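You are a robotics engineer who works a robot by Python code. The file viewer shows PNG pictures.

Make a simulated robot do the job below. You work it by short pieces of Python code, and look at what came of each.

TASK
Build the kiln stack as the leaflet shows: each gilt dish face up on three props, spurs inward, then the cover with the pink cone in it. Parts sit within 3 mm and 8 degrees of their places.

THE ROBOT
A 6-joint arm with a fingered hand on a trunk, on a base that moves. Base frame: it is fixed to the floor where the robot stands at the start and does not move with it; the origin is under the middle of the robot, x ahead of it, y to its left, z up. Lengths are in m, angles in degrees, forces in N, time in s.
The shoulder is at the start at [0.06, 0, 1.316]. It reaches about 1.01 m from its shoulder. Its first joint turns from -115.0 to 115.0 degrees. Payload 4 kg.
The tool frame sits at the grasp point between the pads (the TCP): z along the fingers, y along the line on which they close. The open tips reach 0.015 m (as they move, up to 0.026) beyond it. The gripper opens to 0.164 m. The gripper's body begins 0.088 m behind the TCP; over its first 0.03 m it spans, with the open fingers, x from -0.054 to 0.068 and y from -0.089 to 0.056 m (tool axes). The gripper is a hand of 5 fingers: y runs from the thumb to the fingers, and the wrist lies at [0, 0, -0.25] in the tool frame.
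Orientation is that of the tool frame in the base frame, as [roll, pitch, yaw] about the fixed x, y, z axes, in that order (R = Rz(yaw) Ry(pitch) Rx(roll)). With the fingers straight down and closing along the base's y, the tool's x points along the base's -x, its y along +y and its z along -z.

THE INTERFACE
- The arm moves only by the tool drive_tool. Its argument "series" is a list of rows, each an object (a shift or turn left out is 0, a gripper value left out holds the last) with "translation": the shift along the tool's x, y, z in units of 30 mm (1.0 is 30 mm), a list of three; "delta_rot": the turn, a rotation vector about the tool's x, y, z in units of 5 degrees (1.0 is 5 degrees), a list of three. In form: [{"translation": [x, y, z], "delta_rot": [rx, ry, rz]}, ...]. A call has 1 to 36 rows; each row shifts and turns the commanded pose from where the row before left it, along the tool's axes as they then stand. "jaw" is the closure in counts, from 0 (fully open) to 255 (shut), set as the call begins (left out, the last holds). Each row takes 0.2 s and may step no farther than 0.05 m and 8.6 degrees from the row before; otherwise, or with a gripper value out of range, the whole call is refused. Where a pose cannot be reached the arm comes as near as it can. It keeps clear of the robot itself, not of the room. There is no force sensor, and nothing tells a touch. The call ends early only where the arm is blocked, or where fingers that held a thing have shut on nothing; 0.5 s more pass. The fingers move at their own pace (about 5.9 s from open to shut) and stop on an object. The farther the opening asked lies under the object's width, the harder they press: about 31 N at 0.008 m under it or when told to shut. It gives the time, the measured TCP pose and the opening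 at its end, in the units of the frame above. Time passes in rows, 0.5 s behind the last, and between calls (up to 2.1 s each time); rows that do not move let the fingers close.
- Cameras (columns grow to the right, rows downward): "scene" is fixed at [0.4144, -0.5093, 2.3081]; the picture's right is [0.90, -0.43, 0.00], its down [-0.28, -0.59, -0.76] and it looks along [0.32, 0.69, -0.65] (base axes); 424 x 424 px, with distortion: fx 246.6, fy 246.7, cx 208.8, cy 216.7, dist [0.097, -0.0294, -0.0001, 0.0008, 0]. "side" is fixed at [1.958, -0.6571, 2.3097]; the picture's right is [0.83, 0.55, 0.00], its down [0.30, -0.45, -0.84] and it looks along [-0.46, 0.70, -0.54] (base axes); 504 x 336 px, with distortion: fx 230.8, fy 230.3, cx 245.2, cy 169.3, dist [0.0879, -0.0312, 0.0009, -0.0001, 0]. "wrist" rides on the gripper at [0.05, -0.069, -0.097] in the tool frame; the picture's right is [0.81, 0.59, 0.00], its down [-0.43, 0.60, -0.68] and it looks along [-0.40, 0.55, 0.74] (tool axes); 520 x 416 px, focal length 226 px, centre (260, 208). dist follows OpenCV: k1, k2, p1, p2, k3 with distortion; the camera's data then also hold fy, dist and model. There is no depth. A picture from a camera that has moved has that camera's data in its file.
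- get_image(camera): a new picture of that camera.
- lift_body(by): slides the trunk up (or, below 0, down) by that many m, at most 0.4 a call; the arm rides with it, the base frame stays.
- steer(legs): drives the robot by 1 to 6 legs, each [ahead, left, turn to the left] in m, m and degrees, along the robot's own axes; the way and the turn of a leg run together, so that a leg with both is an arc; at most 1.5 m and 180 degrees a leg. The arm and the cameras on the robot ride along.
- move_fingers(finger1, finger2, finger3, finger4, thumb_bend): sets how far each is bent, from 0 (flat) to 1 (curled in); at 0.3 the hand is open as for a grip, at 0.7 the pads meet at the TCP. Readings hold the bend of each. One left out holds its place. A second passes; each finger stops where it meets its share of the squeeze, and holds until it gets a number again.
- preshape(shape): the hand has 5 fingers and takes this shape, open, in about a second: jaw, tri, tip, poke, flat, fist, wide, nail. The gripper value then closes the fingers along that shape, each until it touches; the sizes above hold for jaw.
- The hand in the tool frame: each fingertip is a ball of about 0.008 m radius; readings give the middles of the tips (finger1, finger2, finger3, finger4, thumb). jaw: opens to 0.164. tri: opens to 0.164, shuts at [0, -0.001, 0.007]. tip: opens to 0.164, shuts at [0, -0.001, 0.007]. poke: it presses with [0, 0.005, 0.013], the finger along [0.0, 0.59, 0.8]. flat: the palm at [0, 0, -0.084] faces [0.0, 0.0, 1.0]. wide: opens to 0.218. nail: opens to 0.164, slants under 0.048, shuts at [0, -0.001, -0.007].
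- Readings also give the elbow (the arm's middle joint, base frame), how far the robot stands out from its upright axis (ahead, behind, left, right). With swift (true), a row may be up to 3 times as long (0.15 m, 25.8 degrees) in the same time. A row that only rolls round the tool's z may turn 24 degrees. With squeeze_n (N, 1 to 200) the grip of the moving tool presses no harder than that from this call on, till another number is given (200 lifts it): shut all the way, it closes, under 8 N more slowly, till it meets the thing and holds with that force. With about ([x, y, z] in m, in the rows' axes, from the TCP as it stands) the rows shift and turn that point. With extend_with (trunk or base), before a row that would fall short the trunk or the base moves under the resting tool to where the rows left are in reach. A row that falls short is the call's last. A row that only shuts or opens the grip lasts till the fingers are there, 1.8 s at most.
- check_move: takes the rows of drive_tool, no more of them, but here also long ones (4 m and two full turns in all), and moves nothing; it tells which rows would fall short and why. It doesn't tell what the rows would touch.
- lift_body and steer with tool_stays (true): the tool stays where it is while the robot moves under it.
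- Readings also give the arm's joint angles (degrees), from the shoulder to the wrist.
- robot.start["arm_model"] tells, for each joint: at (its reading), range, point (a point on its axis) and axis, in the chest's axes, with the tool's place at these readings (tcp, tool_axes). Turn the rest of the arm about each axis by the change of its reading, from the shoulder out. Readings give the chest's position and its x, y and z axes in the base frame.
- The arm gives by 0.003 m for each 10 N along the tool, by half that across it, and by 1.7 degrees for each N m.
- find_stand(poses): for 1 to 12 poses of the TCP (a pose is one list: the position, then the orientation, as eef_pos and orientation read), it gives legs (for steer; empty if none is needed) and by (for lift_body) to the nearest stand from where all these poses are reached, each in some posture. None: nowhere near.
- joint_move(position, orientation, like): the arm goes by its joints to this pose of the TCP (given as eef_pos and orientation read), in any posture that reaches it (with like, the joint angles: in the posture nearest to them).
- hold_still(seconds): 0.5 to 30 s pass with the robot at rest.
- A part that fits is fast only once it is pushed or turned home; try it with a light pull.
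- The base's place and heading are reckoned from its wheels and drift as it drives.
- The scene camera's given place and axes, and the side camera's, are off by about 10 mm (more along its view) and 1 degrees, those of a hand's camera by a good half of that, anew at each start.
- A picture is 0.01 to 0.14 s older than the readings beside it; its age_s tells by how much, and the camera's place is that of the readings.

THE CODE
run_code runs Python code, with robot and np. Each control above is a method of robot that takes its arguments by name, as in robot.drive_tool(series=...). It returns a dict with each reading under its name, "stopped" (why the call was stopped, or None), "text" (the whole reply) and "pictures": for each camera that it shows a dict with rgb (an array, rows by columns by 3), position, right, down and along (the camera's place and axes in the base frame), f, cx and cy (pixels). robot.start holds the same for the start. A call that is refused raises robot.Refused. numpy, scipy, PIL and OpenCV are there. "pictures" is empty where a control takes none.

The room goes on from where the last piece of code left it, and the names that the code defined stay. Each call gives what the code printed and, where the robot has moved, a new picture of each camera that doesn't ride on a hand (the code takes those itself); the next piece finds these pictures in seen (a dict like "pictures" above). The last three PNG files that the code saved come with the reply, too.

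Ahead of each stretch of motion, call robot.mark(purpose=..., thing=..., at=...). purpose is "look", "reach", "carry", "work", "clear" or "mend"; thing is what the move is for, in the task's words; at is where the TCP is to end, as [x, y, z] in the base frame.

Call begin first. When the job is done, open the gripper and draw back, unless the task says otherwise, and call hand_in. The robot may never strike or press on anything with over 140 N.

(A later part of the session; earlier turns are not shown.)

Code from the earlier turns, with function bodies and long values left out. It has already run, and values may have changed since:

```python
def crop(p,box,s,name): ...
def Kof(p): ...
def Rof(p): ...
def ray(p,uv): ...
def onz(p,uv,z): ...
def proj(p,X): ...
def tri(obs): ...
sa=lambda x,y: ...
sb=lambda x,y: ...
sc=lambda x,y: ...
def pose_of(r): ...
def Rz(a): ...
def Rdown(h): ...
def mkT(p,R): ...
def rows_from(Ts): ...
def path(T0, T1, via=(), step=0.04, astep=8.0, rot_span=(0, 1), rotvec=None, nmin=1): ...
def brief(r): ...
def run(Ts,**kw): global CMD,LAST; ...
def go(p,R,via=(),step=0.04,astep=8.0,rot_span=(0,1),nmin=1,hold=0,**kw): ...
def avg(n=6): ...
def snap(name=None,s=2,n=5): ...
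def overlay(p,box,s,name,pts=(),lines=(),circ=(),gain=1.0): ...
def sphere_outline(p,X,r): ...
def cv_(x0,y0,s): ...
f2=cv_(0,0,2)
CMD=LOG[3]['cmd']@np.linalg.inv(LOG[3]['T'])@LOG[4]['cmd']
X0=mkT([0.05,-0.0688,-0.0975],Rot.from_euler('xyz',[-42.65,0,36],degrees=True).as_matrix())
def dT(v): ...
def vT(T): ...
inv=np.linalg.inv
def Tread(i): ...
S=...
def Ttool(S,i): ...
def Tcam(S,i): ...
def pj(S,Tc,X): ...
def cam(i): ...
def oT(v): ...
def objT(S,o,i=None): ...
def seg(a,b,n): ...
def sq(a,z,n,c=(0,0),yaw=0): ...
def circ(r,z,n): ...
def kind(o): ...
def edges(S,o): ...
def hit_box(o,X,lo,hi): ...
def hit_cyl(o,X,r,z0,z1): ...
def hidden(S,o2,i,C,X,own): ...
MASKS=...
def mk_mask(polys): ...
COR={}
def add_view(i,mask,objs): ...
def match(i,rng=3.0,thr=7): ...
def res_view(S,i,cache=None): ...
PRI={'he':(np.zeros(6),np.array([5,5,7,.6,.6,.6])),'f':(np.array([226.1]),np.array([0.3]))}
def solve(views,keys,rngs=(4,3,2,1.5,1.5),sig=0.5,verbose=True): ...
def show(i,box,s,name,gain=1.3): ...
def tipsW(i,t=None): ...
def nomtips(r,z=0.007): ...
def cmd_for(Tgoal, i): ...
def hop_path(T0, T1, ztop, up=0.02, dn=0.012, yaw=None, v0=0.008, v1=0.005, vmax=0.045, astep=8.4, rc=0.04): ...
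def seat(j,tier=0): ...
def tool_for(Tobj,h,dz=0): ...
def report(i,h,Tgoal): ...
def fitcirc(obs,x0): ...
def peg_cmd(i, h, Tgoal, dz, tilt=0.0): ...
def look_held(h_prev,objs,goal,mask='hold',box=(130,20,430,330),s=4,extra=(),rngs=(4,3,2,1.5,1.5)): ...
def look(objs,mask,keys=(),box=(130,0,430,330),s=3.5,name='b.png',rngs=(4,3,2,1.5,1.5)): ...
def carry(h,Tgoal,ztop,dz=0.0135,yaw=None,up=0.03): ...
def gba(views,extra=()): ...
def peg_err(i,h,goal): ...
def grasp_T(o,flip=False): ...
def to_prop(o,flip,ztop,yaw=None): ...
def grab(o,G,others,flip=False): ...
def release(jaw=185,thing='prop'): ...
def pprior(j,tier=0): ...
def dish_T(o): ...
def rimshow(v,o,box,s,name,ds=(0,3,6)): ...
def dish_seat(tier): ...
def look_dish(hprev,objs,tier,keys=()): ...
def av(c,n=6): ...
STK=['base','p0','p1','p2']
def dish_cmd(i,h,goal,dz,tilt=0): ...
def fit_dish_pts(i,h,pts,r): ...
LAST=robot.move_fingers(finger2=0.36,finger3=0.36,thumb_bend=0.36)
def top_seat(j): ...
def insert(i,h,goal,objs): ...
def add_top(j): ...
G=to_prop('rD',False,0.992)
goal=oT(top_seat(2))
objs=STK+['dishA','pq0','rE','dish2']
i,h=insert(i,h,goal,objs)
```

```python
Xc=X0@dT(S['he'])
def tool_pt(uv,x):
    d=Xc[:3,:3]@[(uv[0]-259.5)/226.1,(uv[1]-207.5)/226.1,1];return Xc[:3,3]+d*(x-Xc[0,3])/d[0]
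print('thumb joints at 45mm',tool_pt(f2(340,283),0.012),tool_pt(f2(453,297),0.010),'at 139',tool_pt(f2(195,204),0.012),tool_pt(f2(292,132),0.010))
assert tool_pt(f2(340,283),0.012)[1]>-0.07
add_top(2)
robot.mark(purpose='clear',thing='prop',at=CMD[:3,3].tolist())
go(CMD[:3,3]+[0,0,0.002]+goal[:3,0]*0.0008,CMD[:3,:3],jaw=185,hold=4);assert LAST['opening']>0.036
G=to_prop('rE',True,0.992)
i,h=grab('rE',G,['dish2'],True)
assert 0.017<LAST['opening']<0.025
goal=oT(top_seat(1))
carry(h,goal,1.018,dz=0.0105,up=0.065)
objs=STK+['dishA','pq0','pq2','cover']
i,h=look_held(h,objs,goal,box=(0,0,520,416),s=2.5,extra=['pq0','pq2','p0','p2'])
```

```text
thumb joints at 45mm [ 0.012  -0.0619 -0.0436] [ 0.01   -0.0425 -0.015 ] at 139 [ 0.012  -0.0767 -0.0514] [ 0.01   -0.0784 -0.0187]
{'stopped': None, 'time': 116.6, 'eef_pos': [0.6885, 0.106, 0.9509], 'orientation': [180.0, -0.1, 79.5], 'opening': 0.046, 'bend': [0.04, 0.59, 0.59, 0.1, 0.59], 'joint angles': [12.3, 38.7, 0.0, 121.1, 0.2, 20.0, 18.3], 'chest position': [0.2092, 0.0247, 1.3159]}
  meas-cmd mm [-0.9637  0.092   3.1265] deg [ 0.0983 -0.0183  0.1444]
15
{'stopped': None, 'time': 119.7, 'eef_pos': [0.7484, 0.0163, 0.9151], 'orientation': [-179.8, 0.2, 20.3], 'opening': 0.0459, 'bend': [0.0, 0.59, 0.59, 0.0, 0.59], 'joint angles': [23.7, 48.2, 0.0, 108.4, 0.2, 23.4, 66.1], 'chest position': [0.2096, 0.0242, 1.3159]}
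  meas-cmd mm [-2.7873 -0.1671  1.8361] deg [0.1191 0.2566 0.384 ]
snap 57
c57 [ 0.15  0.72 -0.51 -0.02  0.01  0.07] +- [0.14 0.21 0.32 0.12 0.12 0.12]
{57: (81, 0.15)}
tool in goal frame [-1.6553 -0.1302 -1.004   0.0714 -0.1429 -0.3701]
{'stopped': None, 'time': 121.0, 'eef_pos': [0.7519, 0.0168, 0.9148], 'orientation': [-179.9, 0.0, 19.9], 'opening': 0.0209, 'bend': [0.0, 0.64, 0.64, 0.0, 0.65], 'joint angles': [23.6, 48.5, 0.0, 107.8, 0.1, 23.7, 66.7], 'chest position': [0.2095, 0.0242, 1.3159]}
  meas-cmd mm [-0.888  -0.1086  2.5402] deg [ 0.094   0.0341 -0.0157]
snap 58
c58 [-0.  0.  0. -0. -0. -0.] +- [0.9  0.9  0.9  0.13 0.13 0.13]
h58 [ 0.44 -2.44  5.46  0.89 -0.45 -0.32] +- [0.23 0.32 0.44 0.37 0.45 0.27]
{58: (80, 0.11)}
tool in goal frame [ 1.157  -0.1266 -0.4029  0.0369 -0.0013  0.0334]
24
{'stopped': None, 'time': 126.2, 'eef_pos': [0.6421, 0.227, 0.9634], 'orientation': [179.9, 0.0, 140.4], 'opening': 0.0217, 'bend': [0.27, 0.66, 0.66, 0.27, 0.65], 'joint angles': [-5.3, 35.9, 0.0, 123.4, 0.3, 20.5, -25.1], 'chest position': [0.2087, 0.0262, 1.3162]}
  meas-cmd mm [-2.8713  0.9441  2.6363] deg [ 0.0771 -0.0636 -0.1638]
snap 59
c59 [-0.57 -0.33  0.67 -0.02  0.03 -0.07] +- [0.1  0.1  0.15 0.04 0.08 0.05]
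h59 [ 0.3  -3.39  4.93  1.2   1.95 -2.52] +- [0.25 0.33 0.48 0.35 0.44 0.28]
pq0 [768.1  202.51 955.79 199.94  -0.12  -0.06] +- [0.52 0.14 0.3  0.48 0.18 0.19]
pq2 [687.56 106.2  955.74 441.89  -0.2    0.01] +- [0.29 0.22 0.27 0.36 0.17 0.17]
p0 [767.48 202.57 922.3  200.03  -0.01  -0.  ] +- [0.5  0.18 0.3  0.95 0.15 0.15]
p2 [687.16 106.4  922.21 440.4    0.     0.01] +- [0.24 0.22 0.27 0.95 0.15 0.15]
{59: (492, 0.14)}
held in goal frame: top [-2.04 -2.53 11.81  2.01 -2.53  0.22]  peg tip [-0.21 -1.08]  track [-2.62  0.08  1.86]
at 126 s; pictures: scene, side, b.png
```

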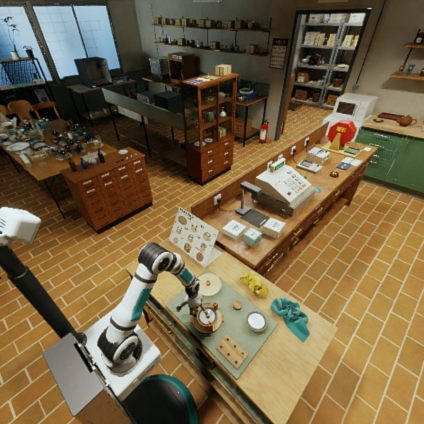

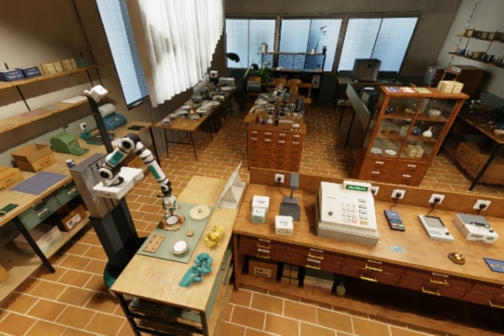

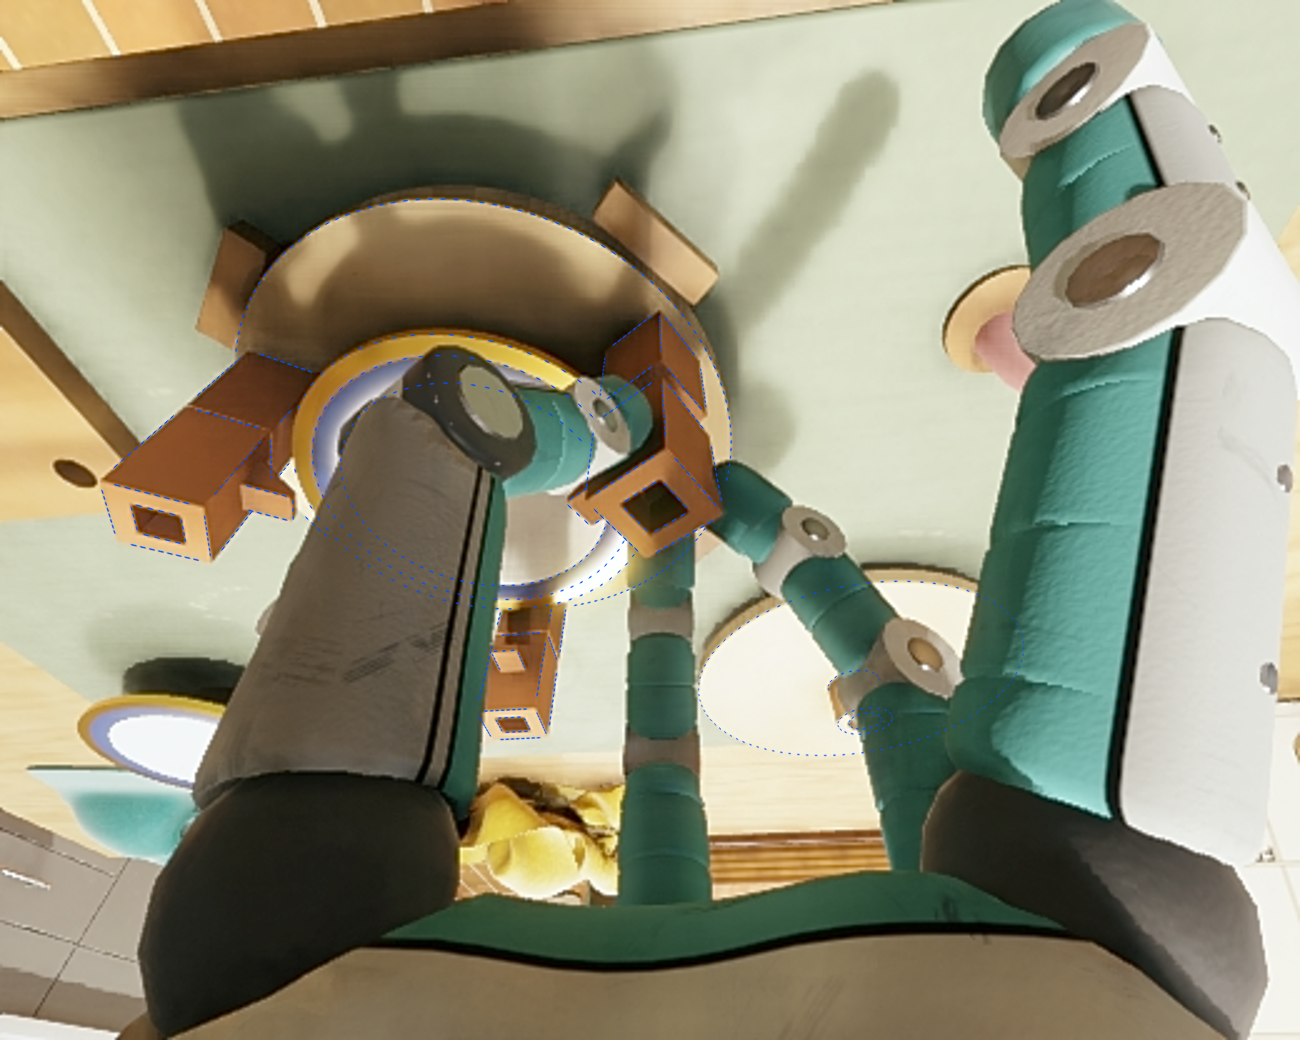

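```python
i,h=insert(i,h,goal,objs)
```

```text
{'stopped': None, 'time': 126.8, 'eef_pos': [0.643, 0.2266, 0.9614], 'orientation': [179.8, 0.0, 140.6], 'opening': 0.0217, 'bend': [0.27, 0.67, 0.66, 0.27, 0.65], 'joint angles': [-5.2, 36.1, 0.0, 123.1, 0.3, 20.5, -25.2], 'chest position': [0.2088, 0.0262, 1.3162]}
  meas-cmd mm [-2.7594 -0.0376  1.5136] deg [ 0.1545 -0.127   0.0362]
snap 60
c60 [ 0.14 -0.5  -0.14  0.05 -0.02 -0.01] +- [0.08 0.09 0.12 0.04 0.08 0.04]
h60 [ 0.34 -3.51  5.12  1.12  1.83 -2.25] +- [0.22 0.3  0.44 0.34 0.35 0.27]
{60: (493, 0.15)}
held in goal frame: top [-1.82 -2.18 11.4   1.94 -2.3   0.16]  peg tip [-0.16 -0.77]  track [-2.98 -0.24  2.13]
{'stopped': None, 'time': 128.3, 'eef_pos': [0.6454, 0.2274, 0.9523], 'orientation': [179.8, 0.0, 140.4], 'opening': 0.0218, 'bend': [0.27, 0.67, 0.66, 0.27, 0.65], 'joint angles': [-5.1, 38.2, 0.0, 121.9, 0.3, 19.8, -25.3], 'chest position': [0.2082, 0.026, 1.3163]}
  meas-cmd mm [-2.2419  0.3197  5.3657] deg [ 0.1543 -0.1273 -0.1638]
snap 61
c61 [-0.59 -0.41  0.78  0.05 -0.   -0.08] +- [0.07 0.09 0.12 0.03 0.08 0.05]
h61 [ 0.76 -2.99  5.36  0.98  0.37 -0.91] +- [0.25 0.35 0.51 0.36 0.47 0.27]
{61: (461, 0.14)}
held in goal frame: top [ 0.43  0.47  0.67  0.46 -0.93  0.03]  peg tip [1.1  0.81]  track [-2.09 -0.15  4.1 ]
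at 128 s; pictures: scene, side, b.png
```

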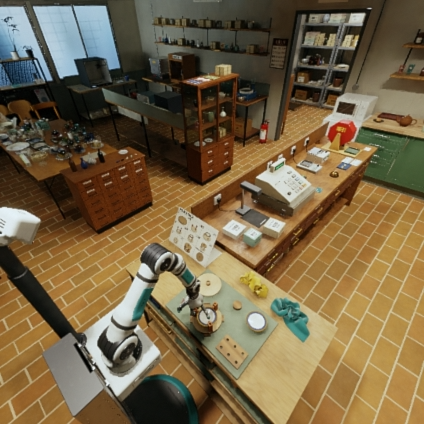

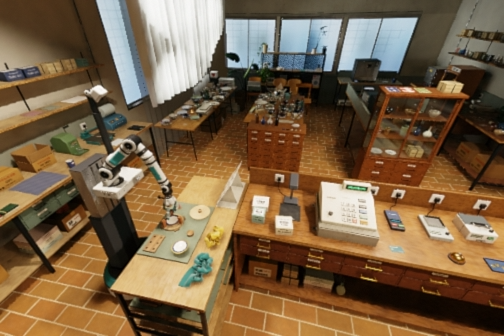

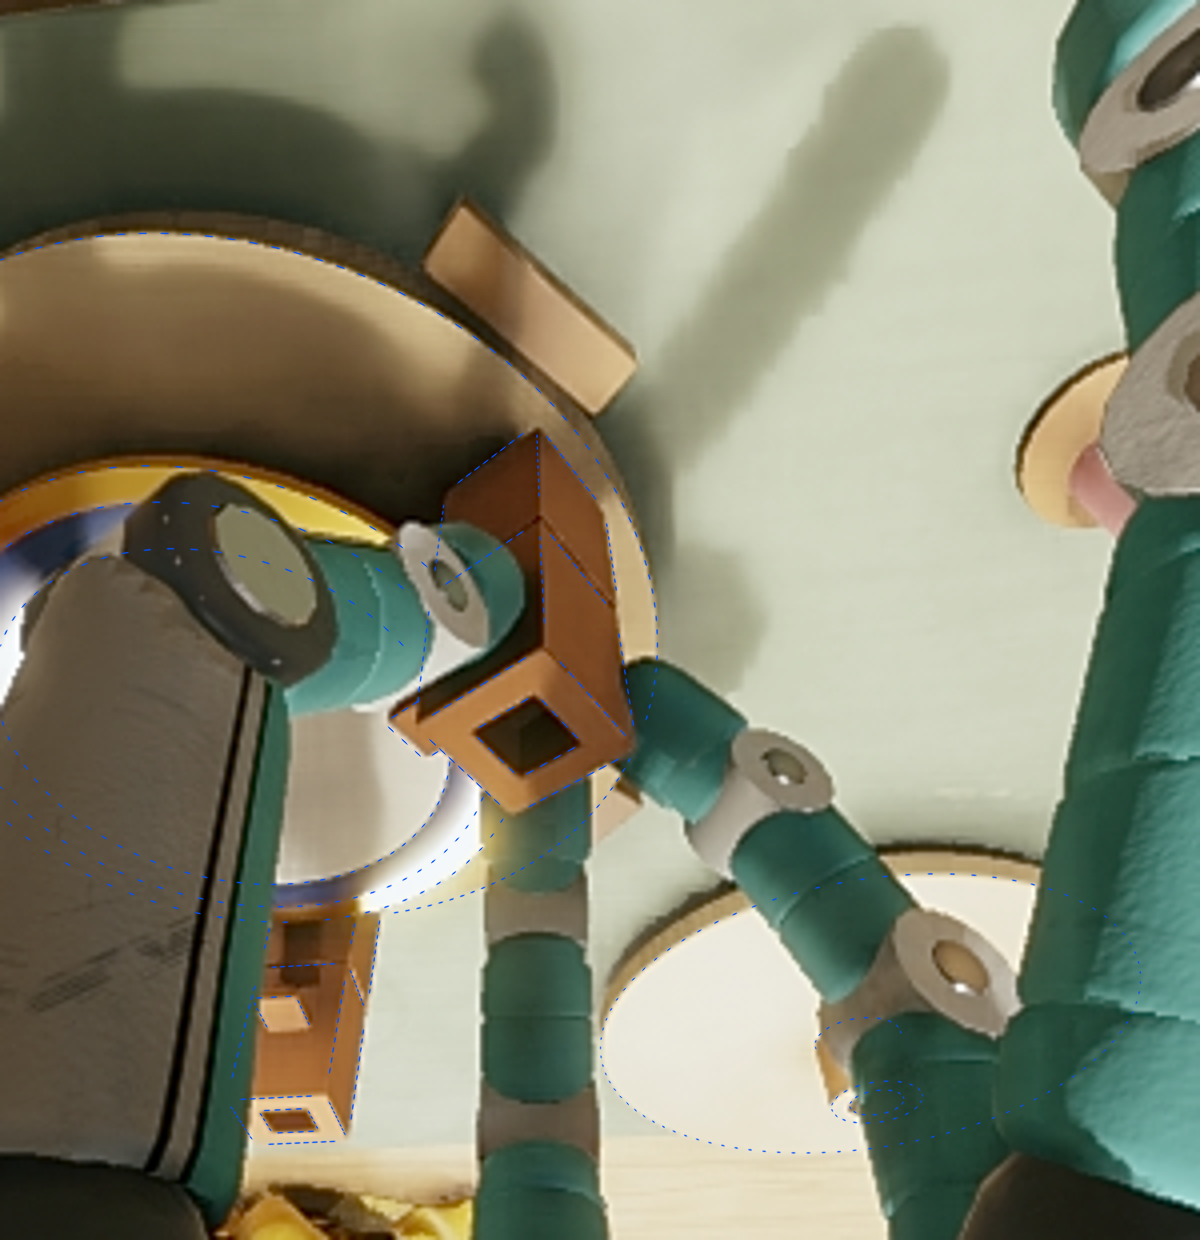

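```python
add_top(1)
robot.mark(purpose='clear',thing='prop',at=CMD[:3,3].tolist())
go(CMD[:3,3]+[0,0,0.002]-goal[:3,0]*0.0008,CMD[:3,:3],jaw=36,hold=4);assert LAST['opening']>0.036
G=dish_T('dish2');robot.mark(purpose='reach',thing='gilt dish',at=G[:3,3].tolist())
Ts=hop_path(CMD,mkT(G[:3,3]+[0.001,0.001,0.032],G[:3,:3]),1.0,up=0.028,dn=0.003,v0=0.014,v1=0.01,vmax=0.038)
t=robot.check_move(series=rows_from(Ts))['text'];assert t.startswith('every row'),t
run(Ts)
S['dish2'][2]=907.6
i=look(['dish2'],'dpre',box=(0,0,520,416),s=2);G=dish_T('dish2');print('tool in goal frame',vT(inv(G)@Ttool(S,i)))
```

```text
{'stopped': None, 'time': 129.7, 'eef_pos': [0.6465, 0.2285, 0.9503], 'orientation': [179.7, 0.0, 140.4], 'opening': 0.0608, 'bend': [0.08, 0.55, 0.55, 0.09, 0.55], 'joint angles': [-5.3, 38.2, 0.0, 122.2, 0.3, 19.4, -25.2], 'chest position': [0.2088, 0.0262, 1.3162]}
  meas-cmd mm [-0.5162  0.9212  1.3657] deg [ 0.2314 -0.1909 -0.1638]
{'stopped': None, 'time': 133.2, 'eef_pos': [0.943, 0.029, 0.9461], 'orientation': [179.9, 0.1, 110.6], 'opening': 0.1416, 'bend': [0.0, 0.36, 0.36, 0.0, 0.36], 'joint angles': [21.6, 66.2, 0.0, 62.8, -0.1, 50.8, -21.9], 'chest position': [0.2101, 0.0242, 1.316]}
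  meas-cmd mm [-0.6641 -0.4304  1.6511] deg [-0.0587 -0.1286  0.2747]
snap 62
c62 [ 2.81 -3.27  0.03  0.06 -0.01  0.  ] +- [0.09 0.08 0.11 0.09 0.09 0.13]
{62: (210, 0.15)}
tool in goal frame [  3.0868  -2.9123 -34.4723  -0.0015  -0.1057  -0.3169]
at 133 s; pictures: scene, side, b.png
```

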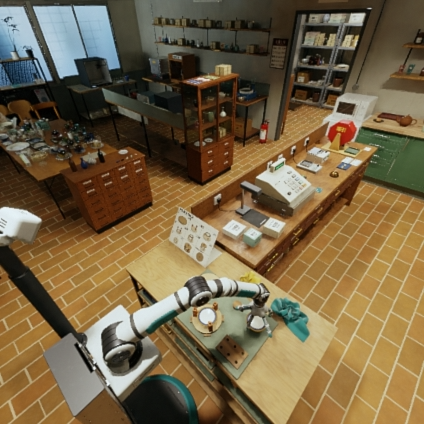

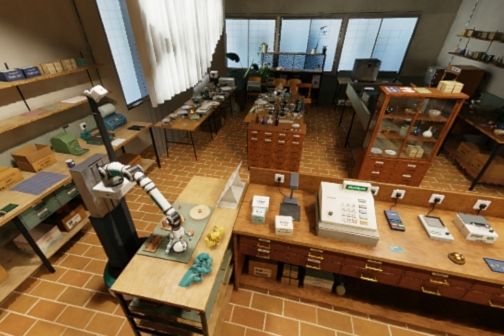

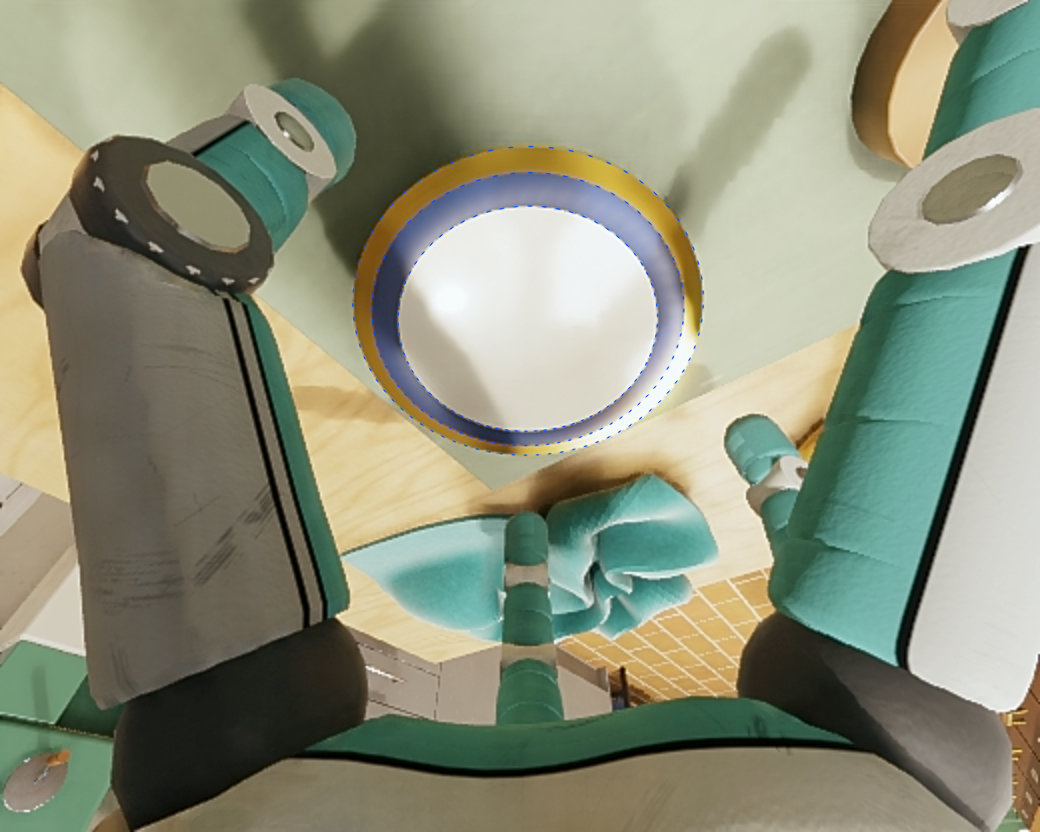

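```python
d=Tread(i)[:3,3]-Ttool(S,i)[:3,3];S['dish2']=S['dish2']+d*1000;S['c%d'%i]*=0;solve([i],['c%d'%i,'dish2'])
G=dish_T('dish2');G[:3,3]+=G[:3,1]*0.0012+[0,0,0.0012]
pp,RR=cmd_for(G,i)
go(pp,CMD[:3,:3],via=[[pp[0],pp[1],CMD[2,3]-0.004]],step=0.012)
i=look(['dish2'],'dpre');e=vT(inv(G)@Ttool(S,i));print('tool in goal frame',e)
assert np.linalg.norm(e[:3])<4
pp,RR=cmd_for(G,i);pp[:2]=CMD[:2,3]+0.8*(pp[:2]-CMD[:2,3])
go(pp,CMD[:3,:3],jaw=255,squeeze_n=8,hold=8);print(LAST['fingertips'])
MASKS['dhold'][2]=[(70,720),(5,260),(95,135),(200,135),(325,110),(400,165),(395,235),(340,280),(280,320),(358,590),(380,720)]
i,h=look_dish('Hdish32',[],1)
```

```text
c62 [-0.    0.   -0.    0.04 -0.03 -0.  ] +- [0.9  0.9  0.9  0.09 0.09 0.13]
dish2 [946.74  26.94 907.64] +- [0.9  0.9  0.91]
{62: (210, 0.14)}
{'stopped': None, 'time': 134.5, 'eef_pos': [0.9477, 0.0281, 0.9127], 'orientation': [179.9, 0.1, 110.6], 'opening': 0.1416, 'bend': [0.0, 0.36, 0.36, 0.0, 0.36], 'joint angles': [21.7, 71.1, 0.0, 58.8, -0.1, 49.9, -21.9], 'chest position': [0.2102, 0.0241, 1.316]}
  meas-cmd mm [-0.9227  0.1497  1.5211] deg [-0.0587 -0.1286  0.2747]
snap 63
c63 [-0.91  0.16 -0.61  0.04 -0.07 -0.  ] +- [0.04 0.04 0.07 0.08 0.08 0.13]
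{63: (197, 0.18)}
tool in goal frame [-0.2177 -0.2109  0.1463 -0.0341 -0.1829 -0.2887]
{'stopped': None, 'time': 137.9, 'eef_pos': [0.9476, 0.0283, 0.9122], 'orientation': [179.9, 0.1, 110.6], 'opening': 0.1208, 'bend': [0.27, 0.43, 0.43, 0.26, 0.39], 'joint angles': [21.7, 71.1, 0.0, 58.8, -0.1, 49.9, -21.9], 'chest position': [0.2103, 0.0242, 1.316]}
  meas-cmd mm [-1.1204  0.1277  0.8748] deg [-0.0587 -0.1286  0.2747]
[[0.0889, -0.0292, 0.0052], [0.0384, 0.0517, 0.0055], [-0.0371, 0.0507, 0.0062], [-0.0891, -0.0296, 0.0053], [-0.0006, -0.067, 0.0062]]
snap 64
c64 [-0. -0. -0. -0.  0. -0.] +- [0.9  0.9  0.9  0.13 0.13 0.13]
Hdish64 [-0.11 -1.89 -3.54  0.   -0.3   0.41] +- [0.04 0.05 0.08 0.01 0.1  0.1 ]
{64: (183, 0.15)}
dish - seat [ 245.7855 -150.4458  -35.6638] tilt [ 0.3113 -0.1983] track [-1.5371 -0.1418  0.2646]
at 138 s; pictures: scene, side, b.png
```

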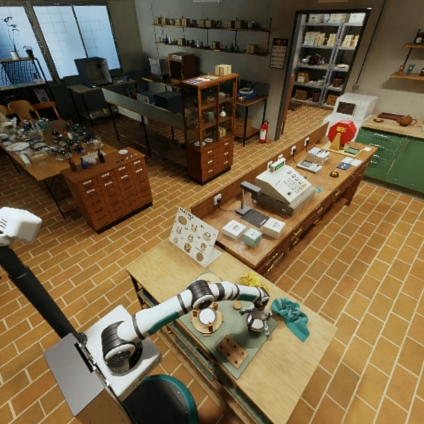

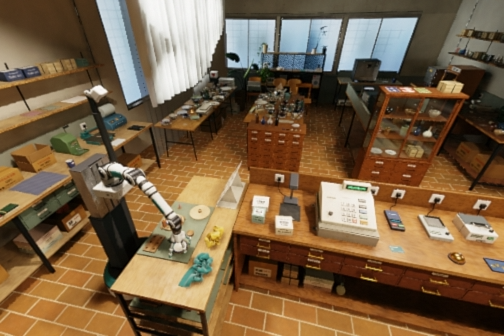

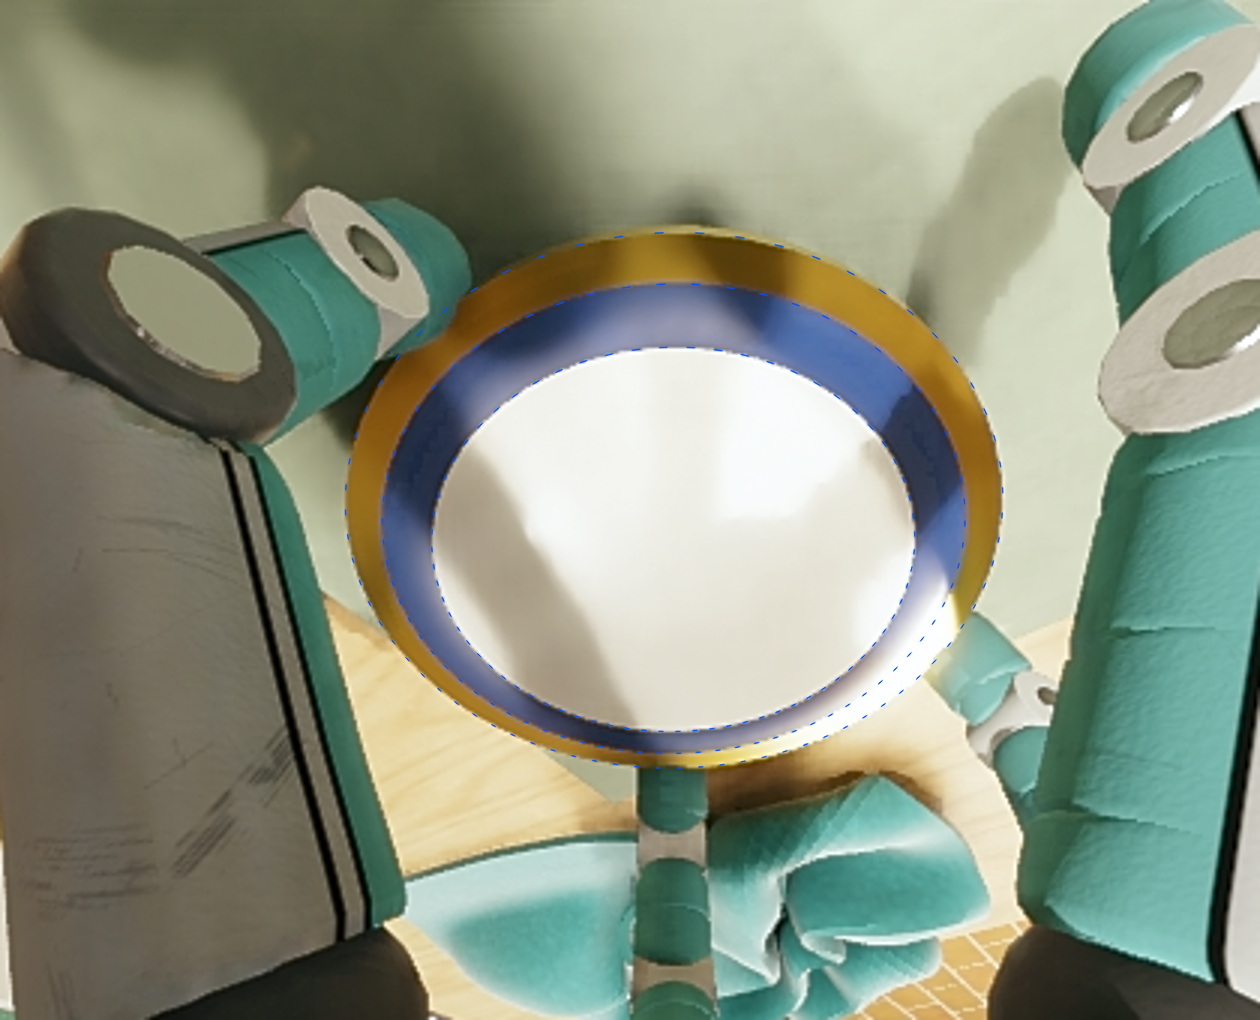

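```python
robot.mark(purpose='carry',thing='gilt dish',at=((dish_seat(1)+[0,0,3.5])/1000).tolist())
LAST=robot.move_fingers(finger1=0,finger4=0);brief(LAST);print(LAST['fingertips'])
i,h=look_dish(h,[],1)
t=np.array(LAST['fingertips']);ssum=-t[4,1]+np.linalg.norm(t[1:3,:2],axis=1).mean();print(ssum)
if ssum<0.132:
    run([mkT(CMD[:3,3]+[0,0,z/1000],CMD[:3,:3]) for z in (0,2,5,9)]);print(LAST['fingertips'])
    i,h=look_dish(h,[],1)
```

```text
{'stopped': None, 'time': 138.9, 'eef_pos': [0.9476, 0.0281, 0.9128], 'orientation': [179.8, 0.2, 110.6], 'opening': 0.092, 'bend': [0.17, 0.43, 0.43, 0.18, 0.42], 'joint angles': [21.7, 71.1, 0.0, 58.8, -0.1, 49.9, -21.9], 'chest position': [0.2101, 0.0241, 1.316]}
[[0.1009, -0.0335, -0.0018], [0.0384, 0.0517, 0.0055], [-0.0371, 0.0507, 0.0062], [-0.0996, -0.0322, -0.001], [-0.0006, -0.067, 0.0062]]
snap 65
c65 [-0. -0.  0. -0.  0.  0.] +- [0.9  0.9  0.9  0.13 0.13 0.13]
Hdish65 [-0.29 -1.76 -4.12 -0.    0.43  0.23] +- [0.04 0.05 0.08 0.01 0.1  0.1 ]
{65: (185, 0.17)}
dish - seat [ 245.8561 -150.4495  -35.632 ] tilt [-0.5003 -0.2458] track [-1.5313 -0.3561  0.8728]
0.1306125285436729
{'stopped': None, 'time': 140.0, 'eef_pos': [0.9472, 0.0284, 0.9212], 'orientation': [179.8, 0.2, 110.6], 'opening': 0.0935, 'bend': [0.16, 0.43, 0.43, 0.17, 0.42], 'joint angles': [21.6, 69.8, 0.0, 59.8, -0.1, 50.2, -21.8], 'chest position': [0.2103, 0.0242, 1.316]}
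  meas-cmd mm [-1.5204  0.2277  0.8748] deg [-0.1175 -0.2573  0.275 ]
[[0.104, -0.0325, -0.0036], [0.0384, 0.0517, 0.0055], [-0.0363, 0.0513, 0.0068], [-0.1011, -0.0329, -0.0019], [-0.0006, -0.067, 0.0062]]
snap 66
c66 [-0. -0. -0. -0.  0. -0.] +- [0.9  0.9  0.9  0.13 0.13 0.13]
Hdish66 [-0.26 -1.63 -4.37 -0.    0.47  0.37] +- [0.04 0.05 0.08 0.01 0.1  0.11]
{66: (183, 0.18)}
dish - seat [ 245.928  -149.7823  -26.581 ] tilt [-0.5183 -0.3818] track [-1.5979  0.2951  1.1743]
at 140 s; pictures: scene, side, b.png
```

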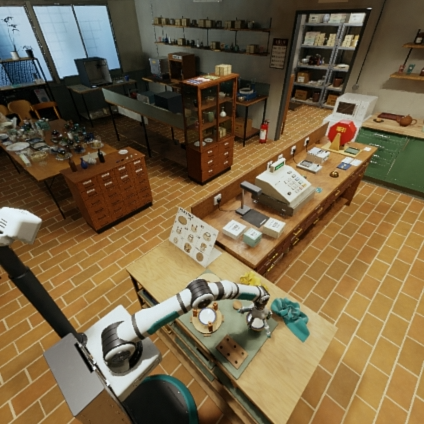

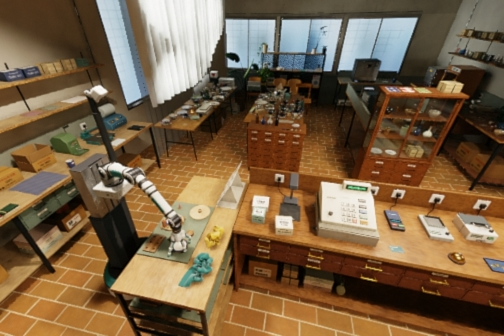

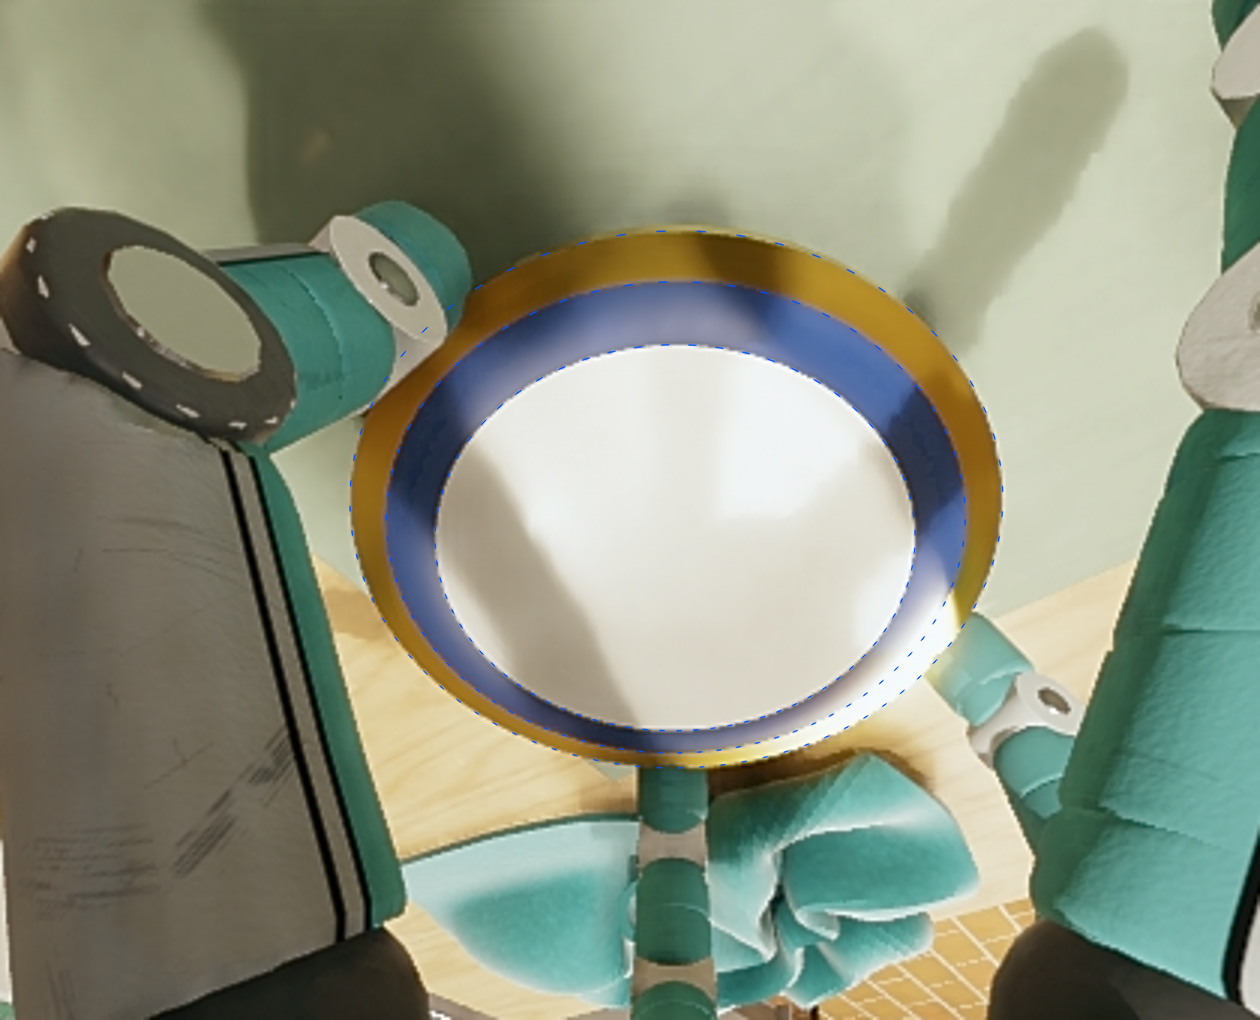

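```python
LAST=robot.hold_still(seconds=1.0);brief(LAST);print(LAST['fingertips'])
i,h=look_dish(h,[],1)
```

```text
{'stopped': None, 'time': 141.0, 'eef_pos': [0.9472, 0.0279, 0.9214], 'orientation': [179.8, 0.1, 110.6], 'opening': 0.0935, 'bend': [0.16, 0.43, 0.43, 0.17, 0.42], 'joint angles': [21.6, 69.8, 0.0, 59.8, -0.1, 50.2, -21.9], 'chest position': [0.2103, 0.0242, 1.316]}
[[0.104, -0.0325, -0.0036], [0.0384, 0.0517, 0.0055], [-0.0363, 0.0513, 0.0068], [-0.1011, -0.0329, -0.0019], [-0.0006, -0.067, 0.0062]]
snap 67
c67 [-0.  0.  0.  0. -0.  0.] +- [0.9  0.9  0.9  0.13 0.13 0.13]
Hdish67 [-0.26 -1.63 -4.37 -0.    0.47  0.37] +- [0.04 0.05 0.09 0.01 0.1  0.11]
{67: (181, 0.19)}
dish - seat [ 245.9067 -150.2738  -26.3952] tilt [-0.498  -0.4362] track [-1.6149 -0.1996  1.3587]
at 141 s; pictures: scene, side, b.png
```

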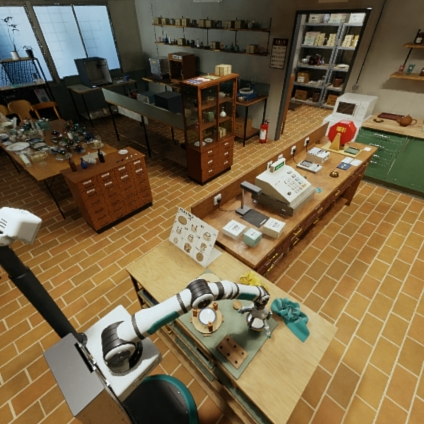

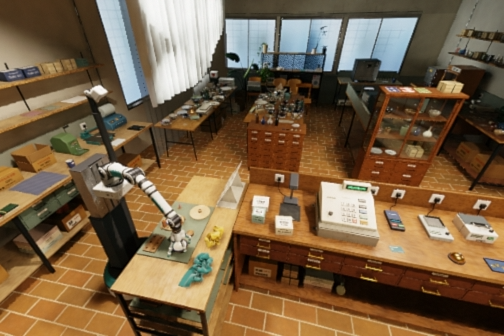

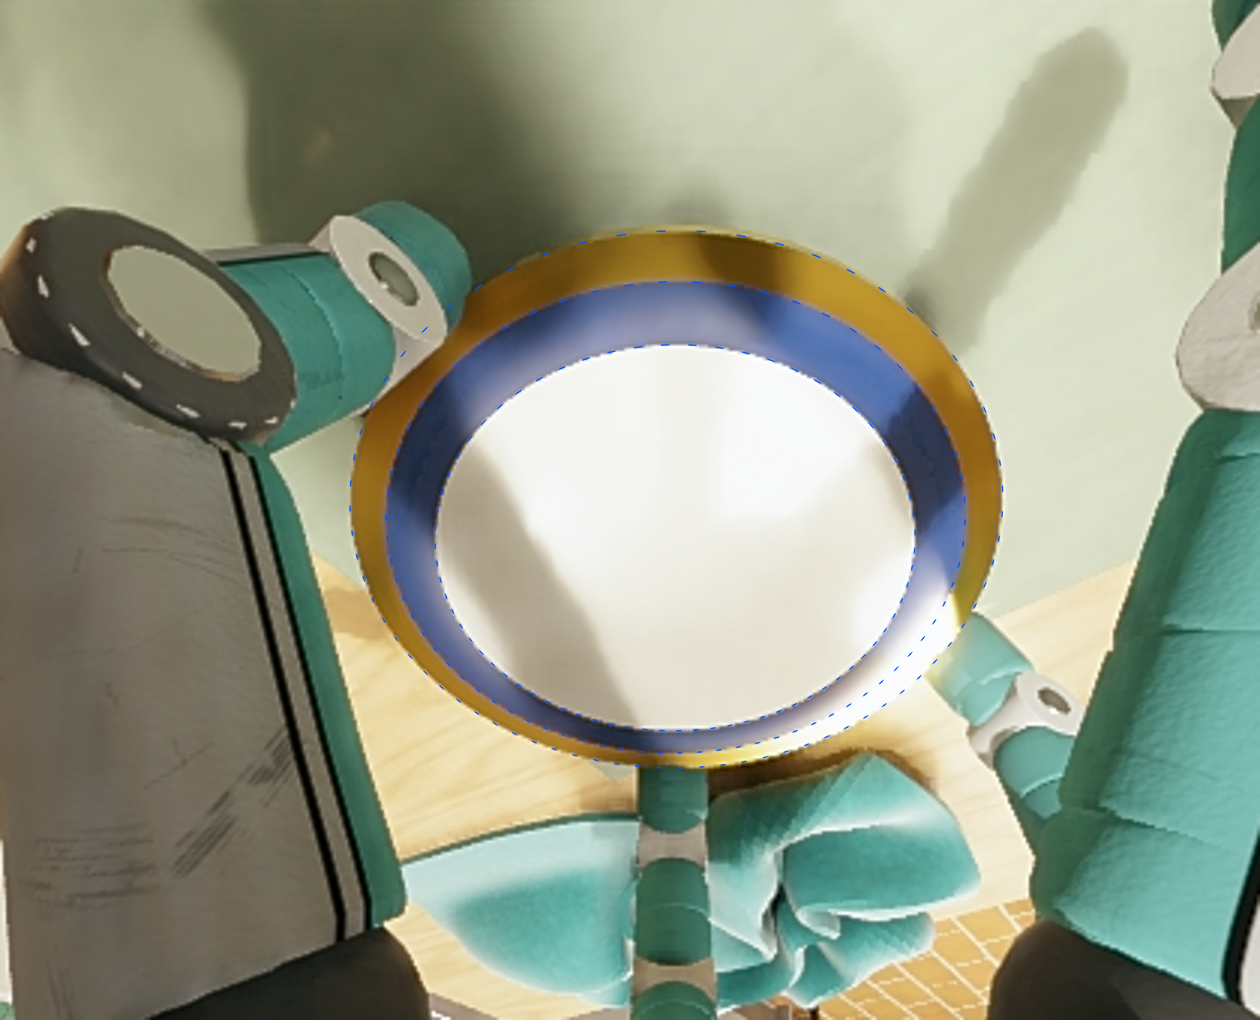

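```python
Rg=Rdown(S['base'][3]-90)
pp=(dish_seat(1)+[0,0,4.4+20-2])/1000+Rg[:,1]*0.0016+[0.0015,-0.0005,0]
Ts=hop_path(CMD,mkT(pp,Rg),0.993,up=0.004,dn=0.003,v0=0.008,v1=0.005,vmax=0.03,rc=0.04)
print(np.array([T[:3,3] for T in Ts]))
run(Ts+[Ts[-1]]);print(LAST['fingertips'])
STK2=STK+['pq0','pq1','pq2','dishA']
i,h=look_dish(h,STK2,1,['pq1','p1','dishA']);print(tipsW(i))
```

```text
[[0.9487 0.0282 0.9203]
 [0.9487 0.0282 0.9273]
 [0.9479 0.0287 0.9442]
 [0.9426 0.0319 0.9701]
 [0.926  0.042  0.9907]
 [0.9014 0.057  0.993 ]
 [0.8766 0.0721 0.993 ]
 [0.8518 0.0872 0.993 ]
 [0.8269 0.1023 0.993 ]
 [0.8021 0.1174 0.993 ]
 [0.7773 0.1325 0.993 ]
 [0.7524 0.1476 0.993 ]
 [0.7276 0.1627 0.9925]
 [0.7079 0.1747 0.9842]
 [0.7027 0.1779 0.9712]
 [0.7026 0.178  0.9661]]
{'stopped': None, 'time': 144.3, 'eef_pos': [0.7015, 0.1795, 0.9669], 'orientation': [179.8, 0.2, 110.6], 'opening': 0.0935, 'bend': [0.16, 0.43, 0.43, 0.17, 0.42], 'joint angles': [3.1, 38.3, 0.0, 116.6, -0.4, 24.9, -3.1], 'chest position': [0.2085, 0.0245, 1.3138]}
  meas-cmd mm [-1.0953  1.5346  0.791 ] deg [-0.1175 -0.2573  0.275 ]
[[0.104, -0.0325, -0.0036], [0.0384, 0.0517, 0.0055], [-0.0363, 0.0513, 0.0068], [-0.1011, -0.0329, -0.0019], [-0.0006, -0.067, 0.0062]]
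snap 68
c68 [-0.93 -0.39 -0.49  0.07 -0.06 -0.12] +- [0.15 0.14 0.11 0.08 0.09 0.09]
Hdish68 [-0.21 -1.61 -4.38 -0.    0.54  0.43] +- [0.04 0.05 0.08 0.01 0.11 0.11]
pq1 [644.48 224.62 955.71 322.23   0.02  -0.01] +- [0.16 0.2  0.28 0.34 0.16 0.16]
p1 [644.17 224.14 922.32 321.46   0.01  -0.01] +- [0.21 0.19 0.3  1.2  0.15 0.15]
dishA [700.56 177.01 910.91   0.     1.24  -0.44] +- [0.37 0.72 4.06 0.01 4.33 4.1 ]
{68: (344, 0.16)}
dish - seat [ 0.4746  0.3175 19.4732] tilt [-0.5418 -0.3914] track [-0.9566  0.653   1.462 ]
[[0.6344 0.2644 0.9706]
 [0.7364 0.2328 0.962 ]
 [0.7625 0.1628 0.961 ]
 [0.7066 0.0724 0.9699]
 [0.6392 0.1543 0.9612]]
at 144 s; pictures: scene, side, b.png
```

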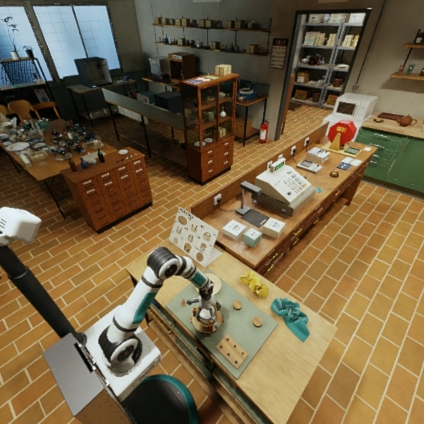

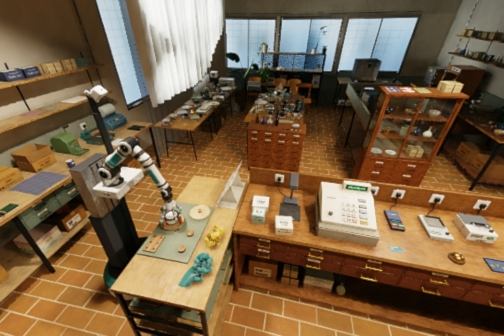

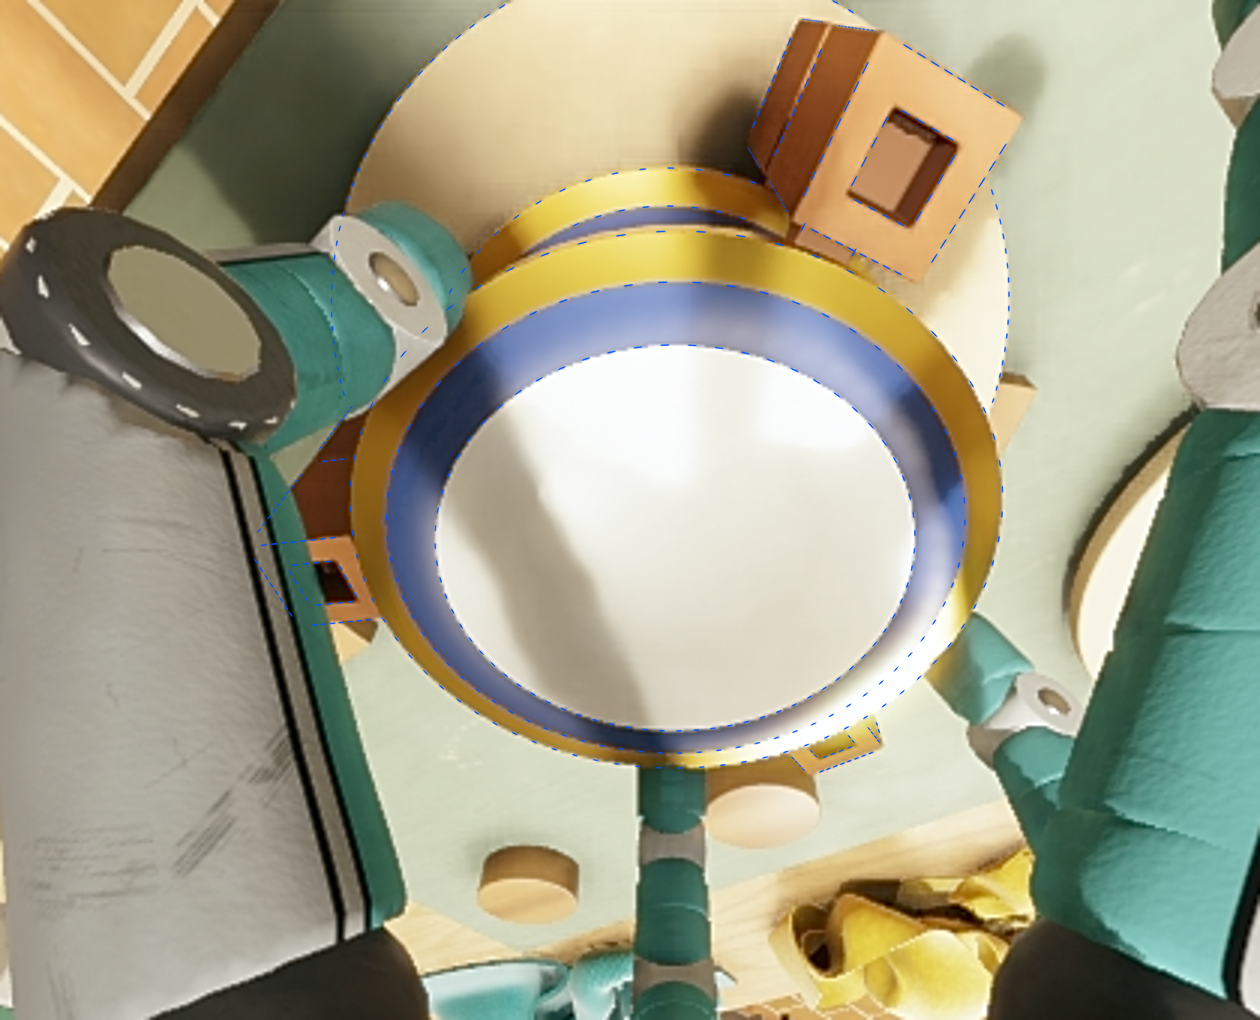

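```python
S['dishA']=np.array([700.5,176.3,910.4,0,0,0.])
go(CMD[:3,3]+[0,-0.0004,-0.011],CMD[:3,:3],step=0.004)
hp=h;i,h=look_dish(h,STK2,1)
e=objT(S,h,i)[:3,3]*1000-dish_seat(1)
if e[2]<10.6 and np.abs(S[h]-S[hp]).max()<0.5 and len(COR[i][h][0])>160:
    pp,RR=dish_cmd(i,h,dish_seat(1)+[.2,0,0],-0.0006);pp[:2]=CMD[:2,3]+0.8*(pp[:2]-CMD[:2,3])
    go(pp,CMD[:3,:3],step=0.003)
    i,h=look_dish(h,STK2,1);print(tipsW(i))
```

```text
{'stopped': None, 'time': 145.5, 'eef_pos': [0.7015, 0.178, 0.9564], 'orientation': [179.8, 0.2, 110.6], 'opening': 0.0935, 'bend': [0.16, 0.43, 0.43, 0.17, 0.42], 'joint angles': [3.3, 39.8, 0.0, 116.3, -0.4, 23.8, -3.3], 'chest position': [0.2084, 0.0246, 1.3138]}
  meas-cmd mm [-1.0953  0.4346  1.291 ] deg [-0.1175 -0.2573  0.275 ]
snap 69
c69 [-0.43 -1.41  0.38  0.03 -0.1  -0.08] +- [0.04 0.04 0.08 0.04 0.05 0.04]
Hdish69 [-0.21 -1.6  -4.37 -0.    0.48  0.43] +- [0.05 0.05 0.08 0.01 0.11 0.11]
{69: (373, 0.16)}
dish - seat [-0.7906 -0.635   8.6379] tilt [-0.4746 -0.3286] track [-2.2319  0.0998  1.6129]
{'stopped': None, 'time': 146.8, 'eef_pos': [0.7024, 0.1786, 0.9483], 'orientation': [179.9, 0.2, 110.6], 'opening': 0.0935, 'bend': [0.16, 0.42, 0.43, 0.17, 0.42], 'joint angles': [3.2, 41.2, 0.0, 115.6, -0.4, 23.2, -3.1], 'chest position': [0.2082, 0.0245, 1.3139]}
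  meas-cmd mm [-0.9878  0.5266  2.4289] deg [-0.1524 -0.1636  0.2748]
snap 70
c70 [-0.61 -1.07 -0.4  -0.06 -0.15 -0.03] +- [0.03 0.04 0.07 0.04 0.05 0.03]
Hdish70 [-0.26 -1.48 -3.76 -0.    0.05  0.34] +- [0.05 0.05 0.08 0.01 0.1  0.1 ]
{70: (375, 0.15)}
dish - seat [0.522  0.3895 0.7157] tilt [-0.1516 -0.0456] track [-1.8109  0.5226  2.318 ]
[[0.6345 0.2644 0.9511]
 [0.7364 0.2327 0.9426]
 [0.7624 0.1627 0.9417]
 [0.7065 0.0724 0.9506]
 [0.6391 0.1544 0.9419]]
at 147 s; pictures: scene, side, b.png
```

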